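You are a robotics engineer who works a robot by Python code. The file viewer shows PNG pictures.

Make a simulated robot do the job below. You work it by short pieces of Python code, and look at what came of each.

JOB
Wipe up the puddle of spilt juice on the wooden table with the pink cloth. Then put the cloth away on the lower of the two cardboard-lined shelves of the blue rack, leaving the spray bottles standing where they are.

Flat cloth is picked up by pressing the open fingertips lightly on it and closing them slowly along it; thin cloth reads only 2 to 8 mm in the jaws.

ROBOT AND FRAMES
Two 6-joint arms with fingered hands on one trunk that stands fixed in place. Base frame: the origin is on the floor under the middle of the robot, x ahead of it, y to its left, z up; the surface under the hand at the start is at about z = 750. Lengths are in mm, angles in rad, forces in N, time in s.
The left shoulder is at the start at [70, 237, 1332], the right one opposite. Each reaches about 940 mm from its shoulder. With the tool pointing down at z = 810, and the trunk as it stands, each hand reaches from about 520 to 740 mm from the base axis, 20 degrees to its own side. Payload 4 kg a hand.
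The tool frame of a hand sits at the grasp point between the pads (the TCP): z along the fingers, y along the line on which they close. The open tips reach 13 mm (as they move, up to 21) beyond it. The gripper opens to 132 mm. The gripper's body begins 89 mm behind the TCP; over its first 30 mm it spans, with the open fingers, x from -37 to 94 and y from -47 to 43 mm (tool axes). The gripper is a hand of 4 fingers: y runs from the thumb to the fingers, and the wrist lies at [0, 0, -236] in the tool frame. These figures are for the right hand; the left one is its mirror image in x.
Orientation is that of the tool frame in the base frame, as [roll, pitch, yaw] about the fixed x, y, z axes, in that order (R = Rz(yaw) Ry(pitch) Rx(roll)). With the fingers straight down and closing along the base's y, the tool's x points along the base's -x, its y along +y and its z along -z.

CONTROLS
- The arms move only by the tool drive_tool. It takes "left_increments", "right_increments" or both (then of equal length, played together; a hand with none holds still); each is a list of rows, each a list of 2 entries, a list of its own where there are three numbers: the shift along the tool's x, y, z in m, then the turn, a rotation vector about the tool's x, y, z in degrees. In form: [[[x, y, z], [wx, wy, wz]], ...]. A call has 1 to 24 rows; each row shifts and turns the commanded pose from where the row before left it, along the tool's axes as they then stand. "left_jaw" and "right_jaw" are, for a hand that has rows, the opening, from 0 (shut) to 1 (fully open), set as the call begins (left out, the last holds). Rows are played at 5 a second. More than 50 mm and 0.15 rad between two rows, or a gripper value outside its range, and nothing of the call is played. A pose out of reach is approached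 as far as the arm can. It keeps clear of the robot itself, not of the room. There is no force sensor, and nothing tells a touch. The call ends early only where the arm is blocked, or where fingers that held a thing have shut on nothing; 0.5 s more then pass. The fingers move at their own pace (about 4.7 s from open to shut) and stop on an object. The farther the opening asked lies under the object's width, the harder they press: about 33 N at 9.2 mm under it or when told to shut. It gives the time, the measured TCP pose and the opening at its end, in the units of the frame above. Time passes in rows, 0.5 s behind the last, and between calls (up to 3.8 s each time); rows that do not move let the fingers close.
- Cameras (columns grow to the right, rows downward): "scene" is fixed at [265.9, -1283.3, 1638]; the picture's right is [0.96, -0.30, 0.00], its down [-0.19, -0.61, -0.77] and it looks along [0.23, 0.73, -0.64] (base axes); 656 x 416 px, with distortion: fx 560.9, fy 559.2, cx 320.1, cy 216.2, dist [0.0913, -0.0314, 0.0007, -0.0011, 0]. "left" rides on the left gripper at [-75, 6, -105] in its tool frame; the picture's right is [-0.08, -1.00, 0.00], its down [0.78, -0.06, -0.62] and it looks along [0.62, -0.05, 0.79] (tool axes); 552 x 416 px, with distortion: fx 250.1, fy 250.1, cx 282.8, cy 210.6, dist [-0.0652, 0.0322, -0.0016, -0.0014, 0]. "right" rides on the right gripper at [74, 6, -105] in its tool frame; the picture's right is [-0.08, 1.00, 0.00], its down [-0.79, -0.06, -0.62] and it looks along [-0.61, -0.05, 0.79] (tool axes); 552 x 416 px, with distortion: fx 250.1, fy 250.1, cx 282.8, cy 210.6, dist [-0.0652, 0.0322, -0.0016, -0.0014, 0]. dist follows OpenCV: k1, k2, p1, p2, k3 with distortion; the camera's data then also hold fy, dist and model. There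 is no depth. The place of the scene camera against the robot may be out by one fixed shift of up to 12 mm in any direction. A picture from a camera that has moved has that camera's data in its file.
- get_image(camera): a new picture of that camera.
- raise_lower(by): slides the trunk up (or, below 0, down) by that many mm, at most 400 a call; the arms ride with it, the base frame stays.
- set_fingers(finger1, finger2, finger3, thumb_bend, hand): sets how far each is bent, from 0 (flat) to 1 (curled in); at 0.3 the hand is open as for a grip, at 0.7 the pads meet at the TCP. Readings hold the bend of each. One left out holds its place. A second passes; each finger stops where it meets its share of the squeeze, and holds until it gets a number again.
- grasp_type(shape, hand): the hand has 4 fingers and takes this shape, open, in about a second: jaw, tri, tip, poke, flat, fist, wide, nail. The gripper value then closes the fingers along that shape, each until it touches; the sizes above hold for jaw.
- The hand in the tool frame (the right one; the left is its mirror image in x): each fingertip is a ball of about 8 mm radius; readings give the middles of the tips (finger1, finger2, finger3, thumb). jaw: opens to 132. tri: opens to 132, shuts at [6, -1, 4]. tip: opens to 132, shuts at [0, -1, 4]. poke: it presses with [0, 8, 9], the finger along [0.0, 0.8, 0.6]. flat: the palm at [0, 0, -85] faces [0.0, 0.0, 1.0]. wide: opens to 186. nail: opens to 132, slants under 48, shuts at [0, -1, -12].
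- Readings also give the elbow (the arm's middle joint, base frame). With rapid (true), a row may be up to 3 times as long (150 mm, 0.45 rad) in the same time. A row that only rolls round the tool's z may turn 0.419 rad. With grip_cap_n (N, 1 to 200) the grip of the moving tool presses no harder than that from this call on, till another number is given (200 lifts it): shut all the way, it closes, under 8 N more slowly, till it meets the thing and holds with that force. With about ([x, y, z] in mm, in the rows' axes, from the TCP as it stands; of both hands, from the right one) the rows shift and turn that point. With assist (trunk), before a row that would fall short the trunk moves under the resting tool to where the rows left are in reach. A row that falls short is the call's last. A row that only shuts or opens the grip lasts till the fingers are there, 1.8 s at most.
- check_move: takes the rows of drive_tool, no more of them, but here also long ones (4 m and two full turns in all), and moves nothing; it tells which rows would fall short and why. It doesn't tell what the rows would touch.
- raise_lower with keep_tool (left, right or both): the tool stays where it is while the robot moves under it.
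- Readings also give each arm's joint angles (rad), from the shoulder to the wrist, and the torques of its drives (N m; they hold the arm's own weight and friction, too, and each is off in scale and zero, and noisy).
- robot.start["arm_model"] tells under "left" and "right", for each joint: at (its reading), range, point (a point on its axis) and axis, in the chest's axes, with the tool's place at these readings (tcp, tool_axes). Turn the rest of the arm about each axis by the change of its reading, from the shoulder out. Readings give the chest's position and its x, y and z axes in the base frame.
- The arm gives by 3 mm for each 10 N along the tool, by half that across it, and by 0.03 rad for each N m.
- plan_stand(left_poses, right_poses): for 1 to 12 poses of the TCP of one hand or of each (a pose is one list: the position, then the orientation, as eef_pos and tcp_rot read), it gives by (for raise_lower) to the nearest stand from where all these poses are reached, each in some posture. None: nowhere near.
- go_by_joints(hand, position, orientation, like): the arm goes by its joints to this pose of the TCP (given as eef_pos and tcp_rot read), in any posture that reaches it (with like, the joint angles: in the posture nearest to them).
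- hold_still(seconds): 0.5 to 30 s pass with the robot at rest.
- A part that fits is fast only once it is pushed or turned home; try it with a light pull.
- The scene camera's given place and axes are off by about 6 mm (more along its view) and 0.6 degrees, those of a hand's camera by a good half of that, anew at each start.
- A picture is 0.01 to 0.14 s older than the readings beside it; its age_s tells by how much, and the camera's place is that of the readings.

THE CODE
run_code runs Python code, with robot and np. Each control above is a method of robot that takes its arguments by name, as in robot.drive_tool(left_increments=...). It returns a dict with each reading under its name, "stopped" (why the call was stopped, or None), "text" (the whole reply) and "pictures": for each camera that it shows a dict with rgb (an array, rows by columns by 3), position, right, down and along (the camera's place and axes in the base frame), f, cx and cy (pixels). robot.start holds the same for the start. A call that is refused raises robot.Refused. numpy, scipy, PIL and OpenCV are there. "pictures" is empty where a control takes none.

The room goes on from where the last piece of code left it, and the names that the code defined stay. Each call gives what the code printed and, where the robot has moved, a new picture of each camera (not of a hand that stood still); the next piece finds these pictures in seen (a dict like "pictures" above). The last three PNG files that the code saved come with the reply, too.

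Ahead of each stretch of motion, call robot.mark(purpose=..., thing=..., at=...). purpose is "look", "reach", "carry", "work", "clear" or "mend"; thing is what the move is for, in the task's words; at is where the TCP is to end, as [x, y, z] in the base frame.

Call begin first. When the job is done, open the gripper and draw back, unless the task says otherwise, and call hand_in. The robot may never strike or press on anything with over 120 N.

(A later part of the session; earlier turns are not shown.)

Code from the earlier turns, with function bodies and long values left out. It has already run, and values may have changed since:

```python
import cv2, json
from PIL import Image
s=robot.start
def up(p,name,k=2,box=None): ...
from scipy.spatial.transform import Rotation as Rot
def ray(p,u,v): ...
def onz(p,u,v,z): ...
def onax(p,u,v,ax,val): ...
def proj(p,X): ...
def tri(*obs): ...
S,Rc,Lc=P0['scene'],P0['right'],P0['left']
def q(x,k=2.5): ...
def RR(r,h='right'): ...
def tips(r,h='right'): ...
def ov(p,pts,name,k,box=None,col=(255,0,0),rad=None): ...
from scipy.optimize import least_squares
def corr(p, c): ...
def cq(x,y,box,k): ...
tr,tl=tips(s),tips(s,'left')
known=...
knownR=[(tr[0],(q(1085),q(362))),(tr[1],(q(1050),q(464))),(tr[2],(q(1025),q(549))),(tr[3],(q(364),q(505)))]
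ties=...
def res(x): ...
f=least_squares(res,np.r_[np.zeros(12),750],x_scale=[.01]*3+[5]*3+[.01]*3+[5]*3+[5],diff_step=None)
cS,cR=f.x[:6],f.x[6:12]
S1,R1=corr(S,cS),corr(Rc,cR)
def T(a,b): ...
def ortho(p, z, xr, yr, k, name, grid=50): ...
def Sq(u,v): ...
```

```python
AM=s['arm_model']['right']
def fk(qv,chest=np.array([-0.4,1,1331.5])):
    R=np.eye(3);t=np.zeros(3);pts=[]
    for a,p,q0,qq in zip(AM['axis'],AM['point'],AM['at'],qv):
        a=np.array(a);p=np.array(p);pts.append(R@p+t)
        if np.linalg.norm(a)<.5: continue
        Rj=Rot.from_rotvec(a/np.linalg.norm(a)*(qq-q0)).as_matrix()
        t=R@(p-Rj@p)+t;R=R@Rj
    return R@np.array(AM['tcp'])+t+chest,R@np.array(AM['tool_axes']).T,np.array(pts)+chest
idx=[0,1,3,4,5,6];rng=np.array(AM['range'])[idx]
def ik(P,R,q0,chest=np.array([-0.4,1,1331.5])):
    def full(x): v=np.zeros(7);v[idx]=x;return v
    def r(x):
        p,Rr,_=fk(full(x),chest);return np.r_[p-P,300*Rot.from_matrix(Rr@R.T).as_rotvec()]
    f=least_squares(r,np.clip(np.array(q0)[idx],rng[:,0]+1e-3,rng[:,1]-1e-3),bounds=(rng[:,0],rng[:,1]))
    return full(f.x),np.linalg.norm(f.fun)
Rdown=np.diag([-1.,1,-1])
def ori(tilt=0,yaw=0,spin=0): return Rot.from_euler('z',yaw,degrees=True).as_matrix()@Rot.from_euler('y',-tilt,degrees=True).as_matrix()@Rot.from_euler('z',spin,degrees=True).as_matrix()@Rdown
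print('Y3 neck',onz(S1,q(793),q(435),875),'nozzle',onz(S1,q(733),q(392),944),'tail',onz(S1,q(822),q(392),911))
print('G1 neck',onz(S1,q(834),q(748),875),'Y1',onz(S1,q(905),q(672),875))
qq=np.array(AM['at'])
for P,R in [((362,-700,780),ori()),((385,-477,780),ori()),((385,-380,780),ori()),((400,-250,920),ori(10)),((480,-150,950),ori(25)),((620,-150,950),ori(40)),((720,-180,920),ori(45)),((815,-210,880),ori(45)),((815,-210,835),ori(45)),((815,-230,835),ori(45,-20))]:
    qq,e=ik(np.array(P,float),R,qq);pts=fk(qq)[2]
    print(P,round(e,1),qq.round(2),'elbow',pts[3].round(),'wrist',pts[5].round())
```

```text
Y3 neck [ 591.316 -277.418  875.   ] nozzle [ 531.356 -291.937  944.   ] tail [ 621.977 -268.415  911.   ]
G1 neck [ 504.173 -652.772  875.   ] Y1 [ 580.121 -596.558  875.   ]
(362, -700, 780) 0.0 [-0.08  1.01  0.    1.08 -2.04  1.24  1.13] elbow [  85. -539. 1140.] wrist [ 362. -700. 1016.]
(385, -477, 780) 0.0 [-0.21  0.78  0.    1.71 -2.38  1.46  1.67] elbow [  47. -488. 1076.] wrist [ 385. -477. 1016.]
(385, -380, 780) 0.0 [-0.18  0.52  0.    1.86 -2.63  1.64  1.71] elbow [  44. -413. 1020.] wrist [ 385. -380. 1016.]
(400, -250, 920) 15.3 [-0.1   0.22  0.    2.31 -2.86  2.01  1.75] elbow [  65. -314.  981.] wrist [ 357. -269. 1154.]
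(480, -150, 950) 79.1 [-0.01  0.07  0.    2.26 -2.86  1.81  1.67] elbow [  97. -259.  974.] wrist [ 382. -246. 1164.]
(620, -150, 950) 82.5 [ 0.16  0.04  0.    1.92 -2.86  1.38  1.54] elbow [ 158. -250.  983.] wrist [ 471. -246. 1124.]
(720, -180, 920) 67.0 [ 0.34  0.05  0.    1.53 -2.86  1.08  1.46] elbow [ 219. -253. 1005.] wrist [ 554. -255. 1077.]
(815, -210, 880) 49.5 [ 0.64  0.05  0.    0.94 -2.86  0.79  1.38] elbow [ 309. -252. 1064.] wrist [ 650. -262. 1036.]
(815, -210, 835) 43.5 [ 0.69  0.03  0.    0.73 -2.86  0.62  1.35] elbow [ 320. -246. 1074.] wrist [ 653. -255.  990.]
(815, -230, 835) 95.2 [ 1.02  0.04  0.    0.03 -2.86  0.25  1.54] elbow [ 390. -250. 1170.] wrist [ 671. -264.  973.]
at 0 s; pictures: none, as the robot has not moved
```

```python
def body(qv,chest=np.array([-0.4,1,1331.5]),gap=10):
    P,R,pts=fk(qv,chest);W=pts[5];a=pts[4]-W;a/=np.linalg.norm(a)
    L=[(W,44,'wrist')]
    for d,r in [(40,42),(85,56),(120,61),(160,61),(200,55),(250,48),(300,50)]: L.append((W+a*d,r,'fore%d'%d))
    L.append((pts[3],65,'elbow'))
    def t(v,r,n): L.append((P+R@np.array(v,float),r,n))
    t((0,0,-195),36,'neck');t((0,0,-165),32,'neck')
    t((0,0,-125),42,'palm')
    for sx in(-1,1):
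        for sy in (-1,1): t((sx*14,sy*20,-102),27,'palm')
    t((74,6,-105),22,'cam');t((55,6,-120),14,'cam')
    h=gap/2+8
    for x in(-23,0,23):
        t((x,h,6),10,'tip');t((x,h+10,-25),13,'fing');t((x,(h+50)/2+8,-55),14,'fing')
    t((0,-h,6),10,'tip');t((0,-h-10,-25),13,'thumb');t((0,-(h+50)/2-8,-55),15,'thumb')
    return L
def drawb(p,L,name,k,box):
    im=Image.fromarray(p['rgb']).crop(box); im=np.array(im.resize((int(im.width*k),int(im.height*k)),Image.BICUBIC))
    im=np.clip(im*1.5,0,255).astype('u1')
    for X,r,n in L:
        uv=proj(p,X)[0];c=(int(round((uv[0]-box[0]+.5)*k-.5)),int(round((uv[1]-box[1]+.5)*k-.5)))
        cv2.circle(im,c,int(r*p['f']/((X-p['position'])@p['along'])*k),(255,0,0),1)
    Image.fromarray(im).save(name)
drawb(S1,body(np.array(s['right_joint angles']),gap=132),'a.png',4,(0,0,350,260))
Image.fromarray(np.clip(np.array(Image.fromarray(S['rgb']).crop((130,0,350,250)).resize((1100,1250),Image.LANCZOS))*1.7,0,255).astype('u1')).save('b.png')
```

```text
at 0 s; pictures: a.png, b.png
```

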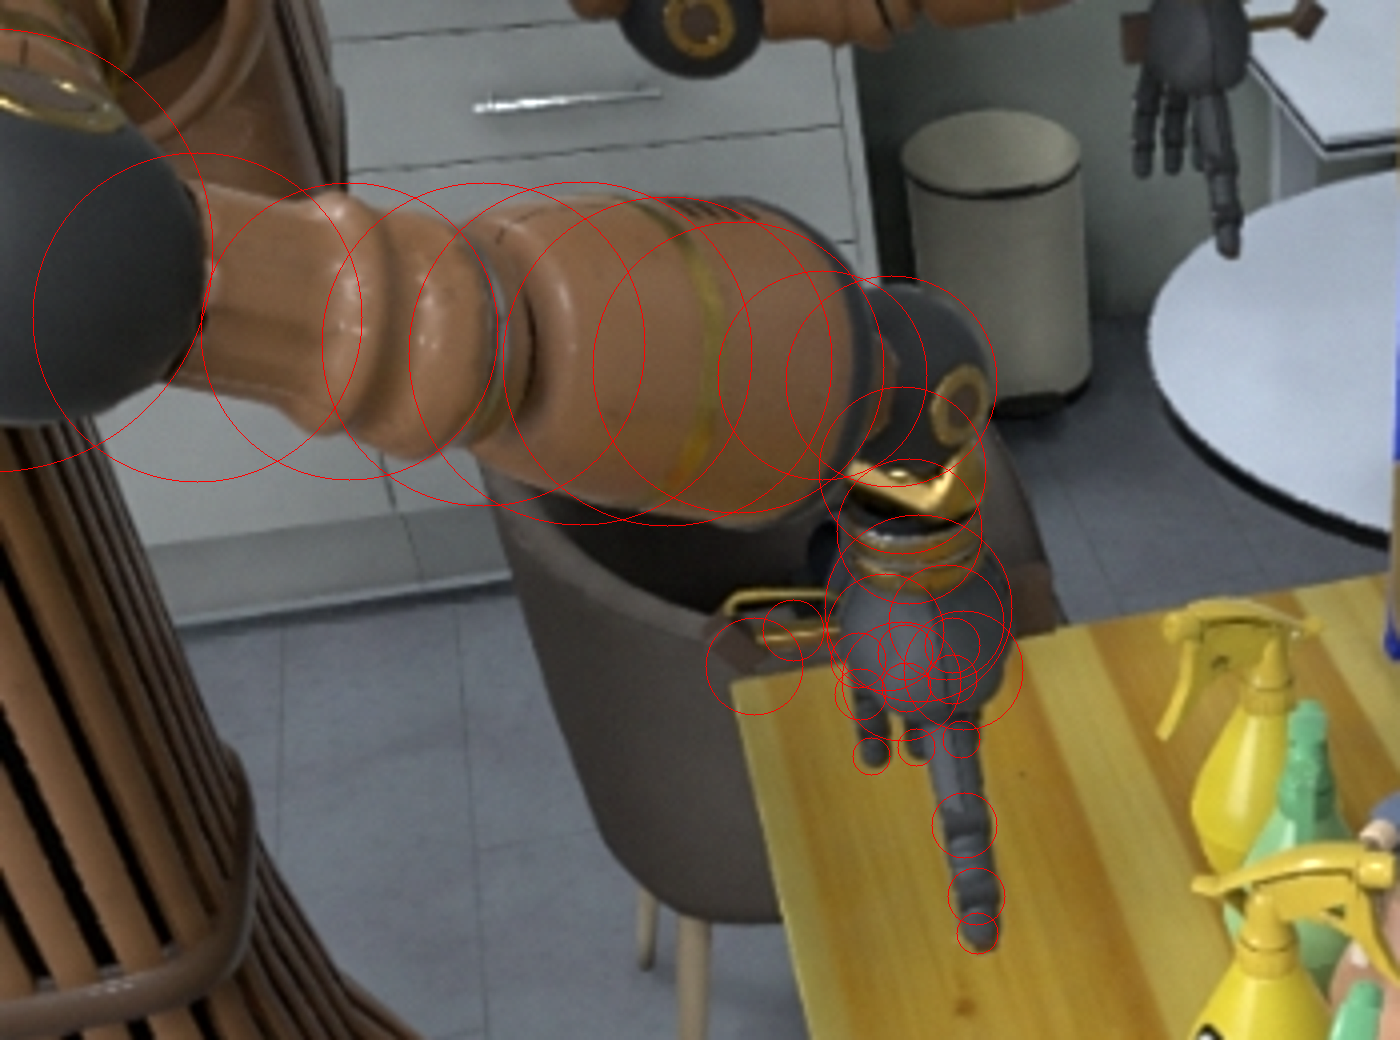

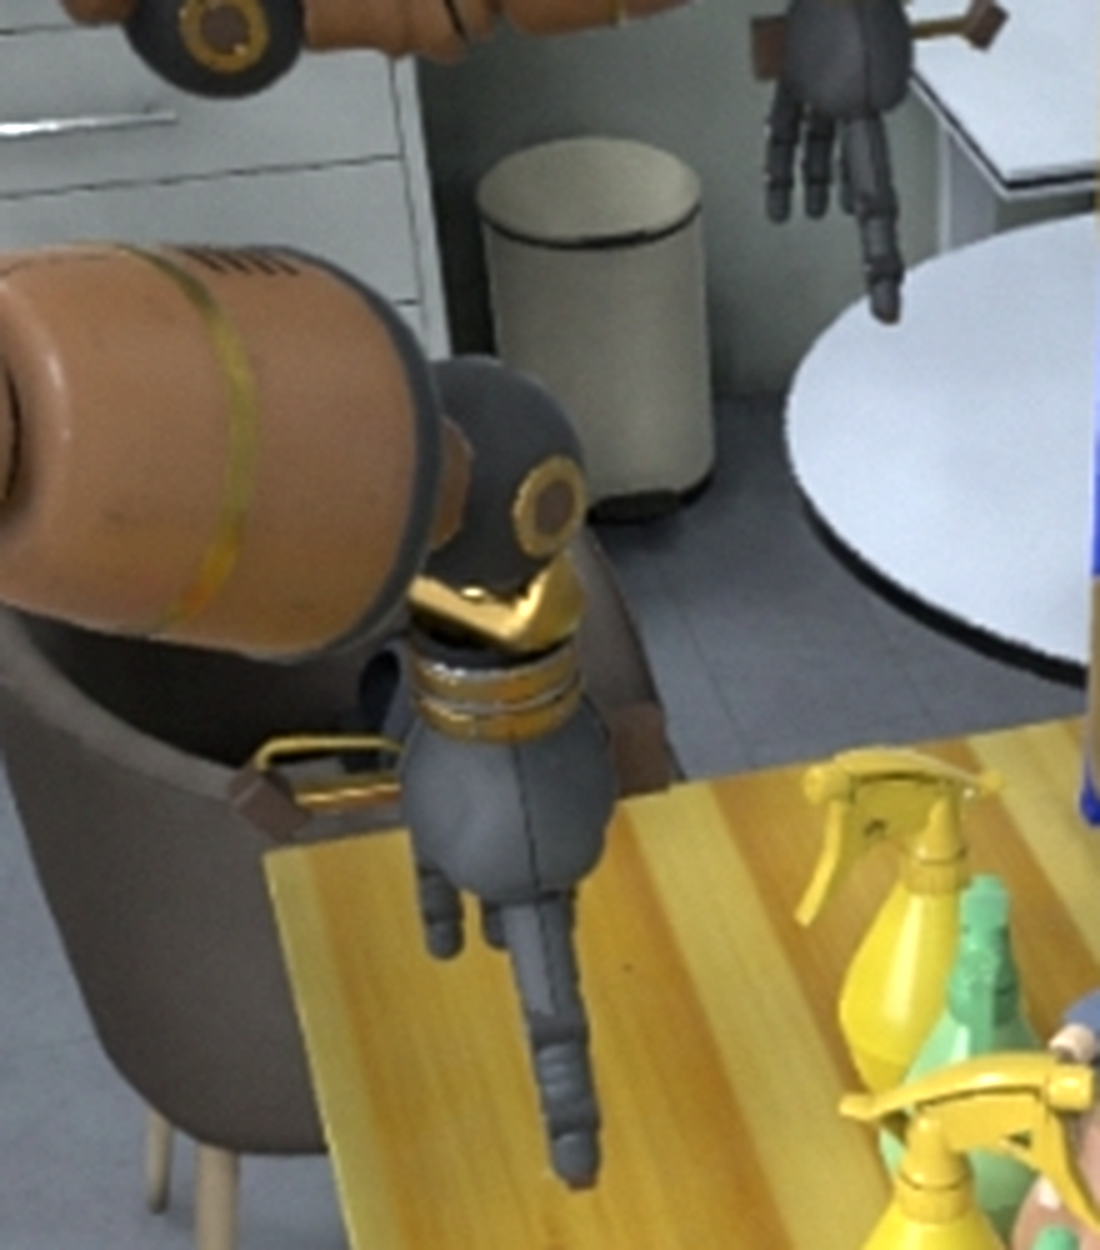

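```python
from scipy.optimize import minimize
bott={'G1':((504,-651),(493,-685),(525,-592)),'Y1':((580,-595),(565,-627),(606,-540)),'Y2':((525,-487),(495,-468),(578,-523)),
      'Pk':((617,-458),(641,-433),(574,-500)),'G2':((584,-371),(596,-336),(563,-430)),'Y3':((591,-277),(624,-268),(529,-292))}
def obst():
    C=[]
    for n,(c,tl_,nz) in bott.items():
        for z,r in [(775,38),(795,43),(820,36),(845,26),(875,17),(900,16)]: C.append((*c,z,r,n))
        for t in np.linspace(0,1,7): C.append((tl_[0]+(nz[0]-tl_[0])*t,tl_[1]+(nz[1]-tl_[1])*t,911+36*np.sin(t*np.pi/2),13,n))
        C.append((*nz,890,12,n))
    return np.array([c[:4] for c in C],float),[c[4] for c in C]
OB,OBn=obst()
boxes={'upper':((722,-600,1062),(930,-75,1110)),'postL':((738,-98,750),(765,-70,1500)),'postR':((738,-605,750),(765,-578,1500)),
       'endL':((738,-108,750),(930,-70,900)),'endL2':((738,-95,750),(930,-70,1500)),'endR':((738,-605,750),(930,-582,1500)),'wall':((925,-1500,0),(1000,100,2000)),'table':((300,-1500,700),(925,8,750)),'lower':((732,-580,750),(925,-100,790))}
def clear(L,skip=(),allv=False):
    X=np.array([l[0] for l in L]);r=np.array([l[1] for l in L])
    D=np.linalg.norm(X[:,None]-OB[None,:,:3],axis=2)-r[:,None]-OB[None,:,3];names=list(OBn)
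    for n,(a,b) in boxes.items():
        d=np.linalg.norm(np.maximum(np.maximum(np.array(a)-X,X-np.array(b)),0),axis=1)-r
        if n in skip: d=np.where([l[2] in('tip','fing','thumb','cloth') for l in L],500,d)
        D=np.c_[D,d];names.append(n)
    if allv: return D
    i,j=np.unravel_index(D.argmin(),D.shape);return round(D[i,j],1),L[i][2],names[j]
def ch(dz): return np.array([-0.4,1,1331.5+dz])
def best(x,z,y0,spin0,dzmax=120,yr=(-480,-200)):
    q0,_=ik(np.array([x,y0,z]),ori(35,20,spin0),[.6,.2,0,.8,-2.6,.8,1.3+np.radians(spin0)])
    def full(v): a=np.zeros(7);a[idx]=v[:6];return a
    def cost(v):
        c=ch(v[6]*100);P,R,_=fk(full(v),c);D=clear(body(full(v),c,50),('lower','table'),True)
        return np.log(np.exp(-D/4).sum())*4+.2*(P[0]-x)**2+.2*(P[2]-z)**2+.2*max(0,P[1]-yr[1])**2+.2*max(0,yr[0]-P[1])**2+20*(v[5]-q0[6])**2
    b=[(a+.08,c-.08) for a,c in rng];b[2]=(.5,2.4)
    f=minimize(cost,np.r_[q0[idx],0],bounds=b+[(-1,dzmax/100)],method='SLSQP',options=dict(maxiter=300))
    v=f.x;c=ch(v[6]*100);P,R,pts=fk(full(v),c)
    print(P.round(),'z',R[:,2].round(2),'y',R[:,1].round(2),'q',v.round(2),'W',pts[5].round(),clear(body(full(v),c,50),('lower','table')))
for x in (800,820):
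  for z in (825,845):
    best(x,z,-210,0);best(x,z,-350,0,yr=(-480,-330))
```

```text
[ 799. -202.  826.] z [ 0.58  0.2  -0.79] y [-0.26  0.96  0.06] q [ 0.78  0.02  0.5  -2.78  0.68  1.11  0.41] W [ 662. -249. 1013.] (np.float64(33.4), 'wrist', 'upper')
[ 799. -348.  826.] z [ 0.6   0.04 -0.8 ] y [-0.38  0.9  -0.24] q [ 0.79  0.18  0.5  -2.78  0.68  0.8   0.3 ] W [ 658. -358. 1015.] (np.float64(35.6), 'wrist', 'upper')
[ 800. -209.  846.] z [ 0.65  0.17 -0.74] y [-0.11  0.99  0.12] q [ 0.74  0.02  0.5  -2.78  0.55  1.26  0.74] W [ 647. -248. 1021.] (np.float64(41.6), 'wrist', 'upper')
[ 800. -338.  846.] z [ 0.66  0.07 -0.75] y [-0.27  0.95 -0.15] q [ 0.75  0.18  0.5  -2.67  0.58  0.86  0.61] W [ 644. -355. 1023.] (np.float64(43.1), 'wrist', 'upper')
[ 819. -349.  826.] z [ 0.63  0.04 -0.78] y [-0.2   0.97 -0.11] q [ 0.83  0.19  0.5  -2.78  0.69  1.03  0.  ] W [ 671. -360. 1010.] (np.float64(28.5), 'wrist', 'upper')
[ 819. -349.  826.] z [ 0.63  0.04 -0.78] y [-0.44  0.85 -0.31] q [ 0.83  0.19  0.5  -2.78  0.69  0.7   0.  ] W [ 671. -360. 1010.] (np.float64(28.5), 'wrist', 'upper')
[ 819. -359.  846.] z [ 0.69  0.   -0.72] y [-0.13  0.98 -0.12] q [ 0.78  0.18  0.5  -2.78  0.55  1.08  0.35] W [ 656. -359. 1017.] (np.float64(36.5), 'wrist', 'upper')
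[ 819. -353.  846.] z [ 0.69  0.02 -0.72] y [-0.36  0.88 -0.31] q [ 0.78  0.18  0.5  -2.74  0.56  0.73  0.34] W [ 656. -359. 1017.] (np.float64(36.5), 'wrist', 'upper')
at 0 s; pictures: none, as the robot has not moved
```

```python
from scipy.interpolate import PchipInterpolator, CubicSpline
cmd={'P':np.array(s['right_eef_pos'],float),'R':RR(s)}
log=[s]
def rows_for(poses):
    P,R=cmd['P'],cmd['R'];rows=[]
    for p,r in poses:
        p=np.array(p,float)
        rows.append([(R.T@(p-P)/1000).tolist(),Rot.from_matrix(R.T@r).as_rotvec(degrees=True).tolist()]);P,R=p,r
    return rows
def show(r):
    print('t',r['time_s'],'stopped',r['stopped'],'pos',r['right_eef_pos'],'err',(np.array(r['right_eef_pos'])-cmd['P']).round(1),'roterr',Rot.from_matrix(RR(r)@cmd['R'].T).as_rotvec().round(3),'gap',r['right_finger_gap'])
    print(' tips',r['right_fingertips'],'bend',r['right_bend']);print(' q',r['right_joint angles'],'tq',r['right_joint torques'],'chest',r['chest position'])
def play(poses,**kw):
    r=robot.drive_tool(right_increments=rows_for(poses),**kw)
    cmd['P'],cmd['R']=np.array(poses[-1][0],float),poses[-1][1];log.append(r);show(r)
    if r['stopped']: print(r['text'])
    return r
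def ease(n,a=True,b=True):
    t=np.arange(1,n+1)/n
    if a and b: return (1-np.cos(np.pi*t))/2
    if a: return 1-np.cos(np.pi*t/2)
    if b: return np.sin(np.pi*t/2)
    return t
def path(wps,n,a=True,b=True,start=None):
    P0_,R0_=start if start else (cmd['P'],cmd['R'])
    V=np.array([np.r_[P0_,0,0,0]]+[np.r_[np.array(p,float),200*Rot.from_matrix(r@R0_.T).as_rotvec()] for p,r in wps])
    d=np.r_[0,np.cumsum(np.linalg.norm(np.diff(V,axis=0),axis=1))]
    f=PchipInterpolator(d,V)
    return [(v[:3],Rot.from_rotvec(v[3:]/200).as_matrix()@R0_) for v in f(ease(n,a,b)*d[-1])]
ps=path([((366,-620,895),Rdown),((361,-700,815),Rdown)],13)
print(robot.check_move(right_increments=rows_for(ps))['text'])
robot.mark(purpose='reach',thing='pink cloth',at=[361,-700,780])
r=play(ps,right_jaw=0.66)
print(r['text'])
```

```text
right hand would fall short: row 2, 3, 4, 5, 6, 7, 8 (row 2: the arm can't take that pose from this posture; short by 16.0 mm and 0.0 rad; another posture of the arm reaches the last pose; with assist the robot looks for a place from which the rows are in reach)
right fingertips at the last pose, as now bent (base frame): [[337.0, -628.0, 810.0], [360.0, -628.0, 810.0], [383.0, -628.0, 810.0], [360.0, -777.0, 811.0]]
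t 1.1 stopped None pos [378.9, -443.5, 953.2] err [ 17.9 256.5 138.2] roterr [0.002 0.002 0.001] gap 92.4
 tips [[22.5, 52.3, 5.0], [0.2, 52.7, 4.8], [-23.0, 51.6, 4.5], [0.2, -57.7, 4.2]] bend [0.43, 0.43, 0.43, 0.41]
 q [-0.391, 1.499, 0.0, 2.119, -1.838, 1.278, 2.143] tq [7.04, 15.46, -0.25, 0.91, 0.06, -0.09, 0.03] chest [-0.0, 0.2, 1331.6]
time_s: 1.1
left_eef_pos: [699.3, 236.0, 947.7]
left_tcp_rot: [3.141, -0.001, 3.142]
left_finger_gap: 131.9
left_shape: jaw
left_bend: [0.3, 0.3, 0.3, 0.3]
left_fingertips: [[-23.1, 74.1, 4.4], [0.1, 74.3, 5.9], [22.8, 73.9, 5.3], [-0.7, -75.9, 4.5]]
left_joint angles: [0.859, 0.0, 0.0, 0.988, 0.0, -1.847, 1.571]
left_joint torques: [22.87, -0.85, -1.01, 7.32, 0.19, -0.04, -0.22]
left_elbow: [362.2, 237.9, 1124.3]
right_eef_pos: [378.9, -443.5, 953.2]
right_tcp_rot: [3.14, -0.002, -3.141]
right_finger_gap: 92.4
right_shape: jaw
right_bend: [0.43, 0.43, 0.43, 0.41]
right_fingertips: [[22.5, 52.3, 5.0], [0.2, 52.7, 4.8], [-23.0, 51.6, 4.5], [0.2, -57.7, 4.2]]
right_joint angles: [-0.391, 1.499, 0.0, 2.119, -1.838, 1.278, 2.143]
right_joint torques: [7.04, 15.46, -0.25, 0.91, 0.06, -0.09, 0.03]
right_elbow: [91.9, -594.4, 1294.6]
right hand out of reach, approached as far as the arm can: row 2 (row 2: the arm can't take that pose from this posture; short by 16.0 mm and 0.0 rad)
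right joints allow a turn about the tool's z of: [0.873, -5.061]
trunk travel left (down, up): [-814.0, 126.0]
chest position: [-0.0, 0.2, 1331.6]
chest axes: [[1.0, -0.0003, -0.0003], [0.0003, 1.0, 0.0], [0.0003, 0.0, 1.0]]
at 1 s; pictures: scene, right
```

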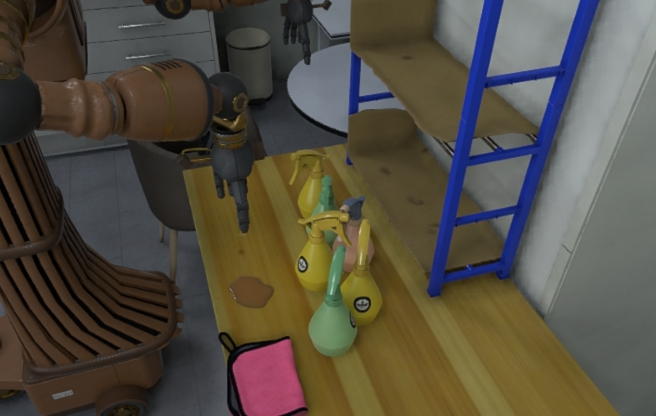

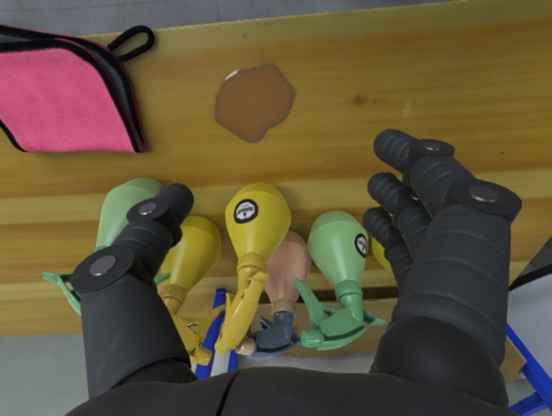

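```python
def sync(r): cmd['P']=np.array(r['right_eef_pos'],float);cmd['R']=RR(r)
sync(r)
def sim(poses,gap=10,q0=None,chest=None,skip=(),verbose=True):
    qq=np.array(log[-1]['right_joint angles']) if q0 is None else q0
    c=np.array(log[-1]['chest position']) if chest is None else chest
    for P,R in poses:
        qn,e=ik(np.array(P,float),R,qq,c)
        if verbose: print(np.round(P),'e',round(e,1),qn[idx].round(2),'dq',round(np.abs(qn-qq).max(),2),clear(body(qn,c,gap),skip))
        qq=qn
    return qq
q0=np.array(r['right_joint angles']);print(fk(q0)[0])
q1,e=ik(np.array([361,-700,815.]),Rdown,q0)
for t in np.linspace(0,1,6): print(fk(q0+(q1-q0)*t)[0].round())
ps=path([((378,-575,885),Rdown),((361,-700,812),Rdown)],13)
sim(ps,92)
c=robot.check_move(right_increments=rows_for(ps));print(c)
```

```text
[ 376.37  -441.902  952.65 ]
[ 376. -442.  953.]
[ 404. -502.  936.]
[ 415. -563.  914.]
[ 411. -618.  887.]
[ 392. -665.  854.]
[ 361. -700.  815.]
[ 379. -447.  951.] e 0.0 [-0.39  1.5   2.1  -1.83  1.27  2.13] dq 0.02 (np.float64(101.2), 'tip', 'Y2')
[ 379. -459.  946.] e 1.6 [-0.45  1.57  2.07 -1.8   1.18  2.12] dq 0.09 (np.float64(92.5), 'tip', 'Y2')
[ 379. -477.  937.] e 4.2 [-0.47  1.57  2.02 -1.79  1.16  2.06] dq 0.05 (np.float64(80.2), 'tip', 'Y2')
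[ 379. -500.  925.] e 6.0 [-0.5   1.57  1.95 -1.77  1.12  1.99] dq 0.07 (np.float64(69.2), 'tip', 'Y2')
[ 379. -528.  910.] e 6.0 [-0.54  1.57  1.86 -1.74  1.07  1.91] dq 0.09 (np.float64(65.7), 'fing', 'Y2')
[ 378. -558.  894.] e 3.1 [-0.58  1.57  1.77 -1.7   1.01  1.81] dq 0.1 (np.float64(69.4), 'fing', 'Y2')
[ 378. -589.  877.] e 0.0 [-0.48  1.43  1.67 -1.76  1.1   1.68] dq 0.14 (np.float64(84.9), 'fing', 'Y2')
[ 375. -619.  860.] e 0.0 [-0.39  1.31  1.55 -1.82  1.17  1.55] dq 0.13 (np.float64(80.3), 'palm', 'G1')
[ 371. -646.  845.] e 0.0 [-0.33  1.24  1.44 -1.86  1.21  1.44] dq 0.11 (np.float64(75.1), 'palm', 'G1')
[ 367. -669.  831.] e 0.0 [-0.27  1.18  1.34 -1.89  1.22  1.34] dq 0.1 (np.float64(65.1), 'tip', 'table')
[ 364. -686.  821.] e 0.0 [-0.22  1.14  1.26 -1.92  1.23  1.27] dq 0.08 (np.float64(54.7), 'tip', 'table')
[ 362. -696.  814.] e 0.0 [-0.18  1.12  1.2  -1.93  1.24  1.22] dq 0.06 (np.float64(48.2), 'tip', 'table')
[ 361. -700.  812.] e 0.0 [-0.17  1.11  1.18 -1.94  1.24  1.2 ] dq 0.02 (np.float64(46.0), 'tip', 'table')
{'stopped': None, 'text': "right hand would fall short: row 2, 3, 4, 6 (row 2: the arm can't take that pose from this posture; short by 7.0 mm and 0.0 rad; another posture of the arm reaches the last pose; with assist the robot looks for a place from which the rows are in reach)\nright fingertips at the last pose, as now bent (base frame): [[338.0, -648.0, 808.0], [361.0, -648.0, 808.0], [384.0, -648.0, 808.0], [361.0, -757.0, 809.0]]", 'right hand would fall short': "row 2, 3, 4, 6 (row 2: the arm can't take that pose from this posture; short by 7.0 mm and 0.0 rad; another posture of the arm reaches the last pose; with assist the robot looks for a place from which the rows are in reach)", 'right fingertips at the last pose, as now bent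 (base frame)': [[338.0, -648.0, 808.0], [361.0, -648.0, 808.0], [384.0, -648.0, 808.0], [361.0, -757.0, 809.0]], 'pictures': {}}
at 1 s; pictures: scene
```

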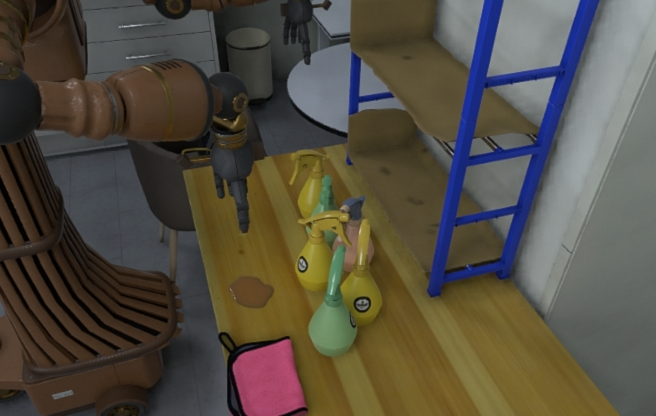

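```python
def ok(ps):
    c=robot.check_move(right_increments=rows_for(ps));print(c['text']);return 'would fall short' not in c['text']
ps=path([((392,-505,900),Rdown),((388,-600,850),Rdown),((361,-700,812),Rdown)],13)
sim(ps,92)
if ok(ps):
    robot.mark(purpose='reach',thing='pink cloth',at=[361,-700,772])
    r=play(ps)
```

```text
[ 380. -447.  950.] e 0.0 [-0.35  1.43  2.1  -1.87  1.34  2.11] dq 0.07 (np.float64(100.6), 'tip', 'Y2')
[ 383. -456.  941.] e 0.0 [-0.33  1.37  2.06 -1.9   1.38  2.06] dq 0.06 (np.float64(90.7), 'tip', 'Y2')
[ 387. -470.  927.] e 0.0 [-0.31  1.31  2.01 -1.94  1.4   2.  ] dq 0.07 (np.float64(76.6), 'tip', 'Y2')
[ 391. -491.  910.] e 0.0 [-0.3   1.26  1.93 -1.97  1.4   1.92] dq 0.08 (np.float64(63.8), 'tip', 'Y2')
[ 392. -517.  892.] e 0.0 [-0.31  1.24  1.84 -1.97  1.36  1.83] dq 0.09 (np.float64(55.7), 'fing', 'Y2')
[ 391. -548.  875.] e 0.0 [-0.31  1.22  1.74 -1.96  1.32  1.74] dq 0.1 (np.float64(57.2), 'fing', 'Y2')
[ 389. -580.  859.] e 0.0 [-0.29  1.2   1.63 -1.96  1.3   1.63] dq 0.11 (np.float64(71.0), 'fing', 'Y2')
[ 387. -612.  845.] e 0.0 [-0.26  1.16  1.51 -1.96  1.29  1.52] dq 0.12 (np.float64(66.7), 'palm', 'G1')
[ 381. -641.  833.] e 0.0 [-0.23  1.14  1.41 -1.96  1.27  1.42] dq 0.11 (np.float64(63.8), 'palm', 'G1')
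[ 373. -666.  824.] e 0.0 [-0.21  1.13  1.32 -1.95  1.26  1.33] dq 0.09 (np.float64(57.6), 'tip', 'table')
[ 367. -684.  817.] e 0.0 [-0.19  1.12  1.24 -1.94  1.25  1.26] dq 0.07 (np.float64(51.1), 'tip', 'table')
[ 363. -696.  813.] e 0.0 [-0.18  1.11  1.2  -1.94  1.24  1.22] dq 0.05 (np.float64(47.2), 'tip', 'table')
[ 361. -700.  812.] e 0.0 [-0.17  1.11  1.18 -1.94  1.24  1.2 ] dq 0.02 (np.float64(46.0), 'tip', 'table')
every row is in reach
right fingertips at the last pose, as now bent (base frame): [[338.0, -648.0, 808.0], [361.0, -648.0, 808.0], [384.0, -648.0, 808.0], [361.0, -757.0, 809.0]]
t 4.2 stopped None pos [360.9, -701.1, 812.4] err [-0.1 -1.1  0.4] roterr [0.004 0.001 0.001] gap 85.5
 tips [[23.5, 51.3, 4.7], [0.6, 52.0, 4.9], [-22.8, 51.0, 5.1], [0.1, -54.0, 3.1]] bend [0.44, 0.44, 0.44, 0.45]
 q [-0.182, 1.117, 0.0, 1.178, -1.927, 1.232, 1.201] tq [6.91, 20.45, 0.02, 1.54, 0.17, -0.08, 0.02] chest [0.2, 0.5, 1333.6]
at 4 s; pictures: scene, right
```

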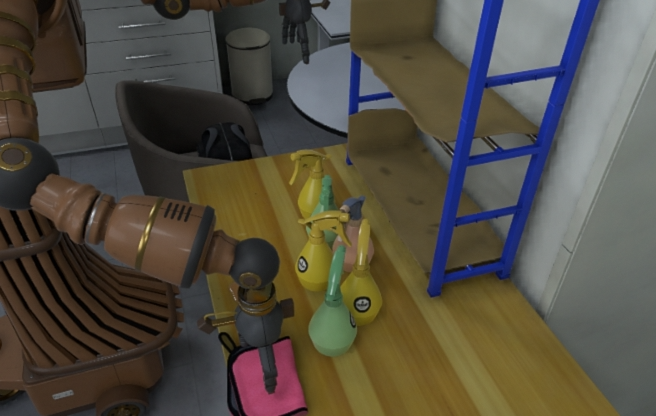

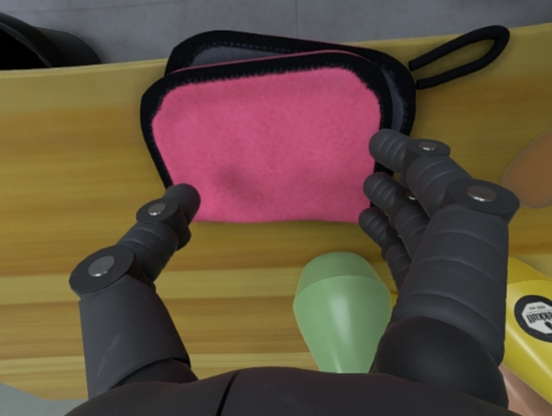

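```python
S2,R2=corr(seen['scene'],cS),corr(seen['right'],cR);r2=r
ortho(R2,766,(260,470),(-830,-550),3,'a.png',grid=20)
ortho(R1,766,(260,470),(-830,-550),3,'b.png',grid=20)
A=np.concatenate([np.array(Image.open('a.png')),np.array(Image.open('b.png'))],1);Image.fromarray(A).save('a.png')
drawb(S2,body(np.array(r['right_joint angles']),np.array(r['chest position']),gap=86),'b.png',5,(170,210,370,416))
Image.fromarray(np.clip(np.array(Image.fromarray(S2['rgb']).crop((170,210,370,416)).resize((1000,1030),Image.LANCZOS))*1.5,0,255).astype('u1')).save('c.png')
```

```text
at 4 s; pictures: a.png, b.png, c.png
```

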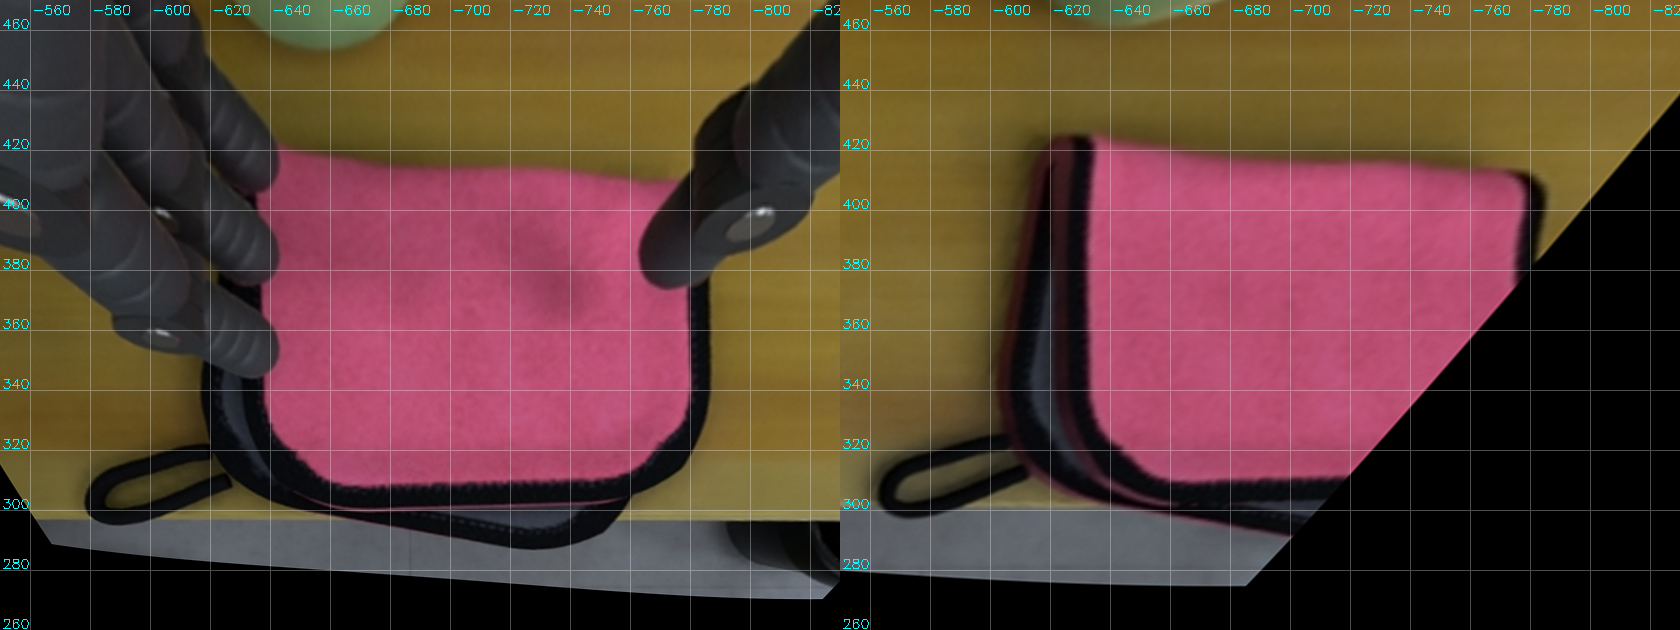

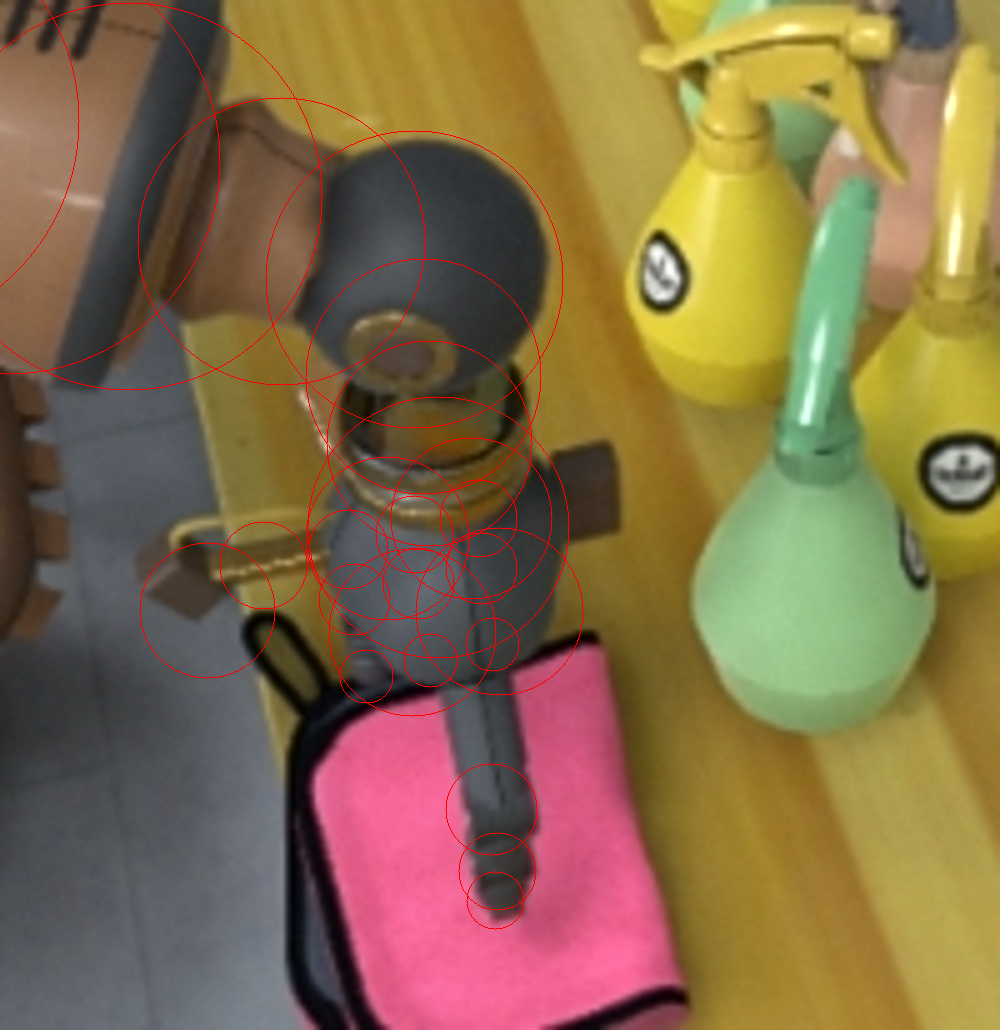

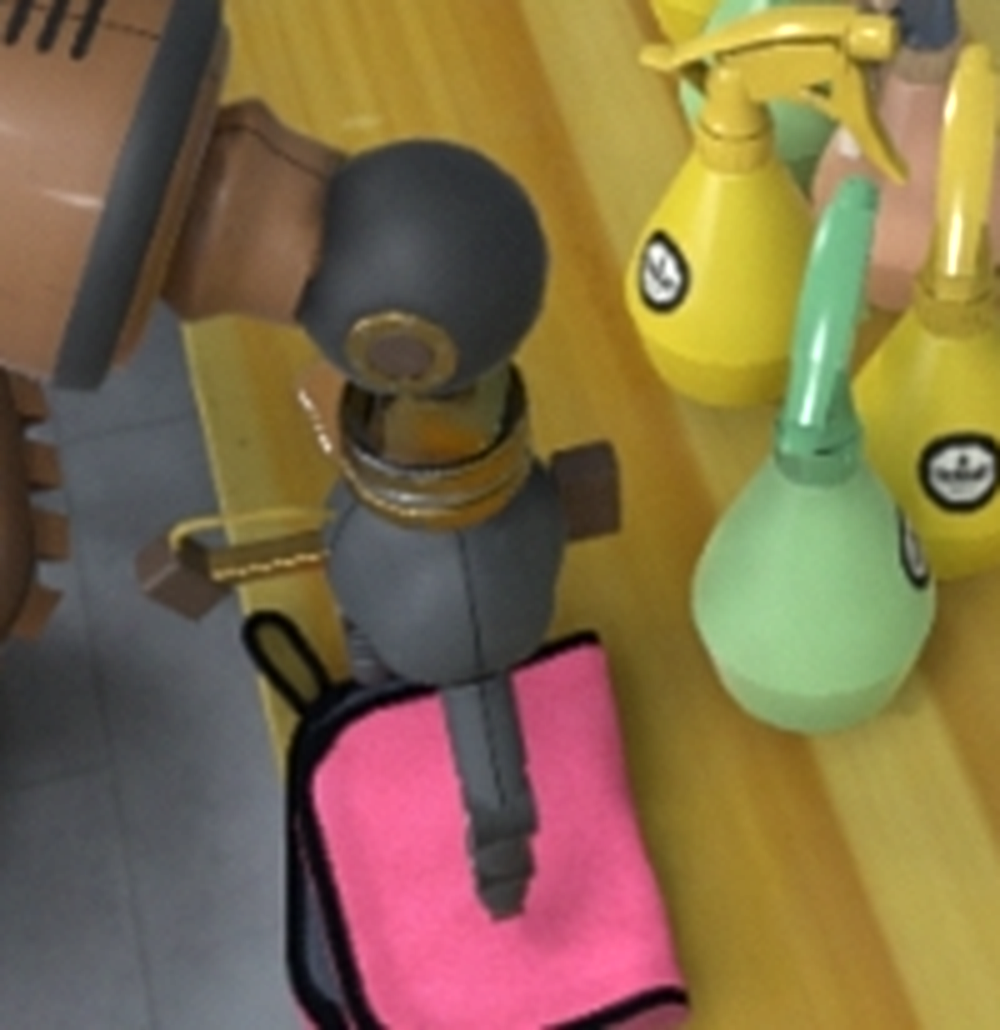

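```python
_body=body
def body(qv,chest=np.array([-0.4,1,1331.5]),gap=10):
    L=_body(qv,chest,gap);P,R,_=fk(qv,chest)
    L.append((P+R@np.array([-47,0,-128.]),24,'box'));L.append((P+R@np.array([80,6,-115.]),18,'cam'));return L
def jac(qv):
    J=[];p0=fk(qv)[0]
    for i in idx:
        d=np.array(qv,float);d[i]+=1e-4;J.append((fk(d)[0]-p0)/1e-4/1000)
    return np.array(J)
ps=path([((360,-703,773),Rdown)],6)
if ok(ps): r=play(ps)
print(jac(r['right_joint angles'])[:,2], (np.array(r['right_joint torques'])-r2['right_joint torques'])[idx])
```

```text
every row is in reach
right fingertips at the last pose, as now bent (base frame): [[337.0, -652.0, 769.0], [360.0, -652.0, 769.0], [383.0, -652.0, 769.0], [360.0, -756.0, 771.0]]
t 5.8 stopped None pos [359.9, -703.8, 773.1] err [-0.1 -0.8  0.1] roterr [0.004 0.002 0.001] gap 85.5
 tips [[23.5, 51.3, 4.7], [0.6, 52.0, 4.9], [-22.8, 51.0, 5.1], [0.1, -54.0, 3.1]] bend [0.44, 0.44, 0.44, 0.45]
 q [-0.066, 0.995, 0.0, 1.045, -2.049, 1.237, 1.11] tq [7.27, 20.33, -0.38, 2.44, -0.02, -0.07, 0.03] chest [0.2, 0.4, 1333.5]
[0.29  0.465 0.139 0.001 0.001 0.   ] [ 0.36 -0.12  0.9  -0.19  0.01  0.01]
at 6 s; pictures: scene, right
```

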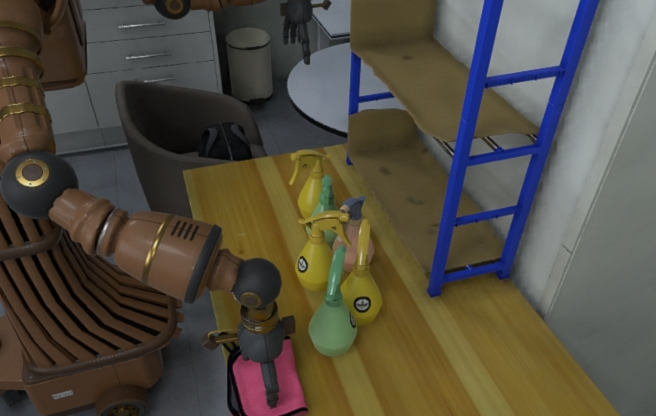

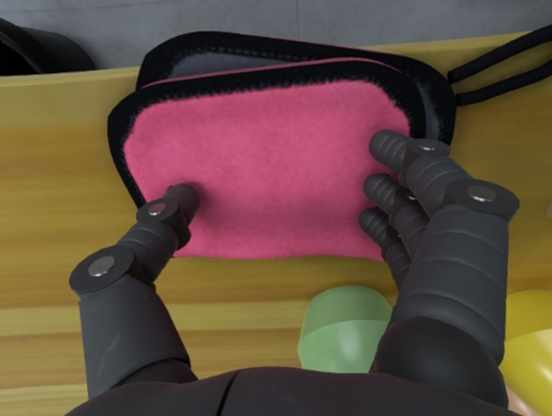

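```python
r3=r;R3=corr(seen['right'],cR)
ps=path([((360,-703,765),Rdown)],3)
r=play(ps)
print((np.array(r['right_joint torques'])-r3['right_joint torques'])[idx])
up(robot.get_image(camera='right')['pictures']['right'],'a.png',2)
```

```text
t 10.7 stopped None pos [360.3, -703.4, 769.5] err [ 0.3 -0.4  4.5] roterr [0.005 0.    0.003] gap 85.4
 tips [[22.6, 52.3, 4.6], [0.2, 52.3, 5.3], [-22.8, 52.2, 5.2], [0.1, -54.0, 3.1]] bend [0.44, 0.44, 0.44, 0.45]
 q [-0.049, 0.981, 0.0, 1.023, -2.061, 1.236, 1.091] tq [6.27, 16.95, -0.52, 1.2, 0.27, -0.33, 0.02] chest [-0.9, 0.3, 1332.2]
[-1.   -3.38 -1.24  0.29 -0.26 -0.01]
at 11 s; pictures: scene, right, a.png
```

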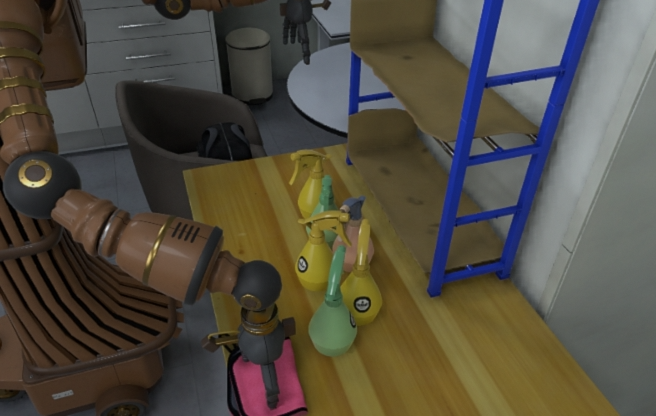

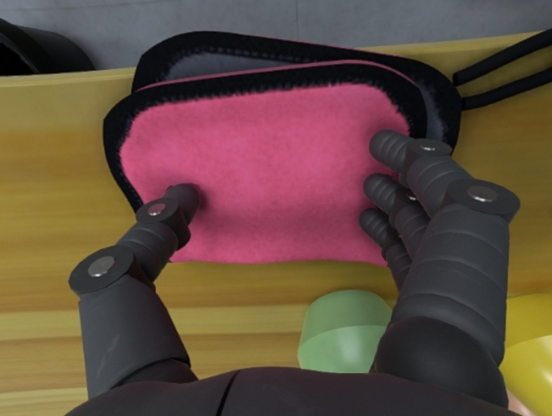

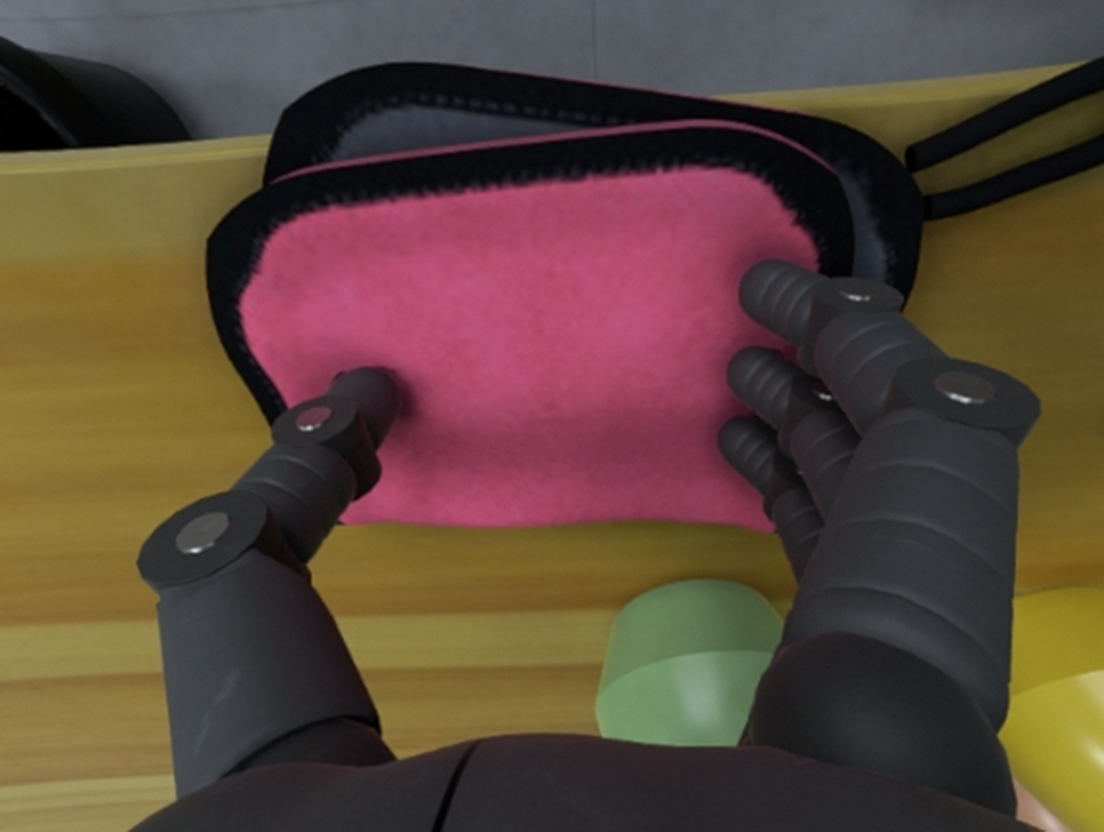

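```python
Z=[[0,0,0],[0,0,0]]
print(tips(r));print(robot.check_move(right_increments=[Z])['text'])
r=play([(cmd['P'],cmd['R'])]*10,right_jaw=0.0)
def look(box=(170,210,370,416)):
    global Sn,Rn
    Sn=corr(robot.get_image(camera='scene')['pictures']['scene'],cS);Rn=corr(robot.get_image(camera='right')['pictures']['right'],cR)
    up(Rn,'a.png',2);up(Sn,'b.png',1000/max(box[2]-box[0],box[3]-box[1]),box)
look()
```

```text
[[ 337.564 -651.138  765.14 ]
 [ 359.964 -651.077  764.44 ]
 [ 382.965 -651.118  764.54 ]
 [ 360.34  -757.385  766.152]]
every row is in reach
right fingertips at the last pose, as now bent (base frame): [[337.0, -651.0, 761.0], [360.0, -652.0, 761.0], [383.0, -651.0, 761.0], [360.0, -756.0, 763.0]]
t 17.7 stopped None pos [360.4, -704.6, 768.3] err [ 0.4 -1.6  3.3] roterr [-0.003 -0.     0.001] gap 13.4
 tips [[22.9, -11.4, -1.0], [0.6, -3.8, 2.2], [-22.8, -11.2, -0.7], [0.0, -27.1, 1.6]] bend [0.78, 0.75, 0.79, 0.57]
 q [-0.052, 0.981, 0.0, 1.026, -2.068, 1.23, 1.098] tq [6.36, 17.65, -0.19, 1.87, 0.21, 0.12, 0.04] chest [-0.5, -0.1, 1332.1]
at 18 s; pictures: scene, right, a.png, b.png
```

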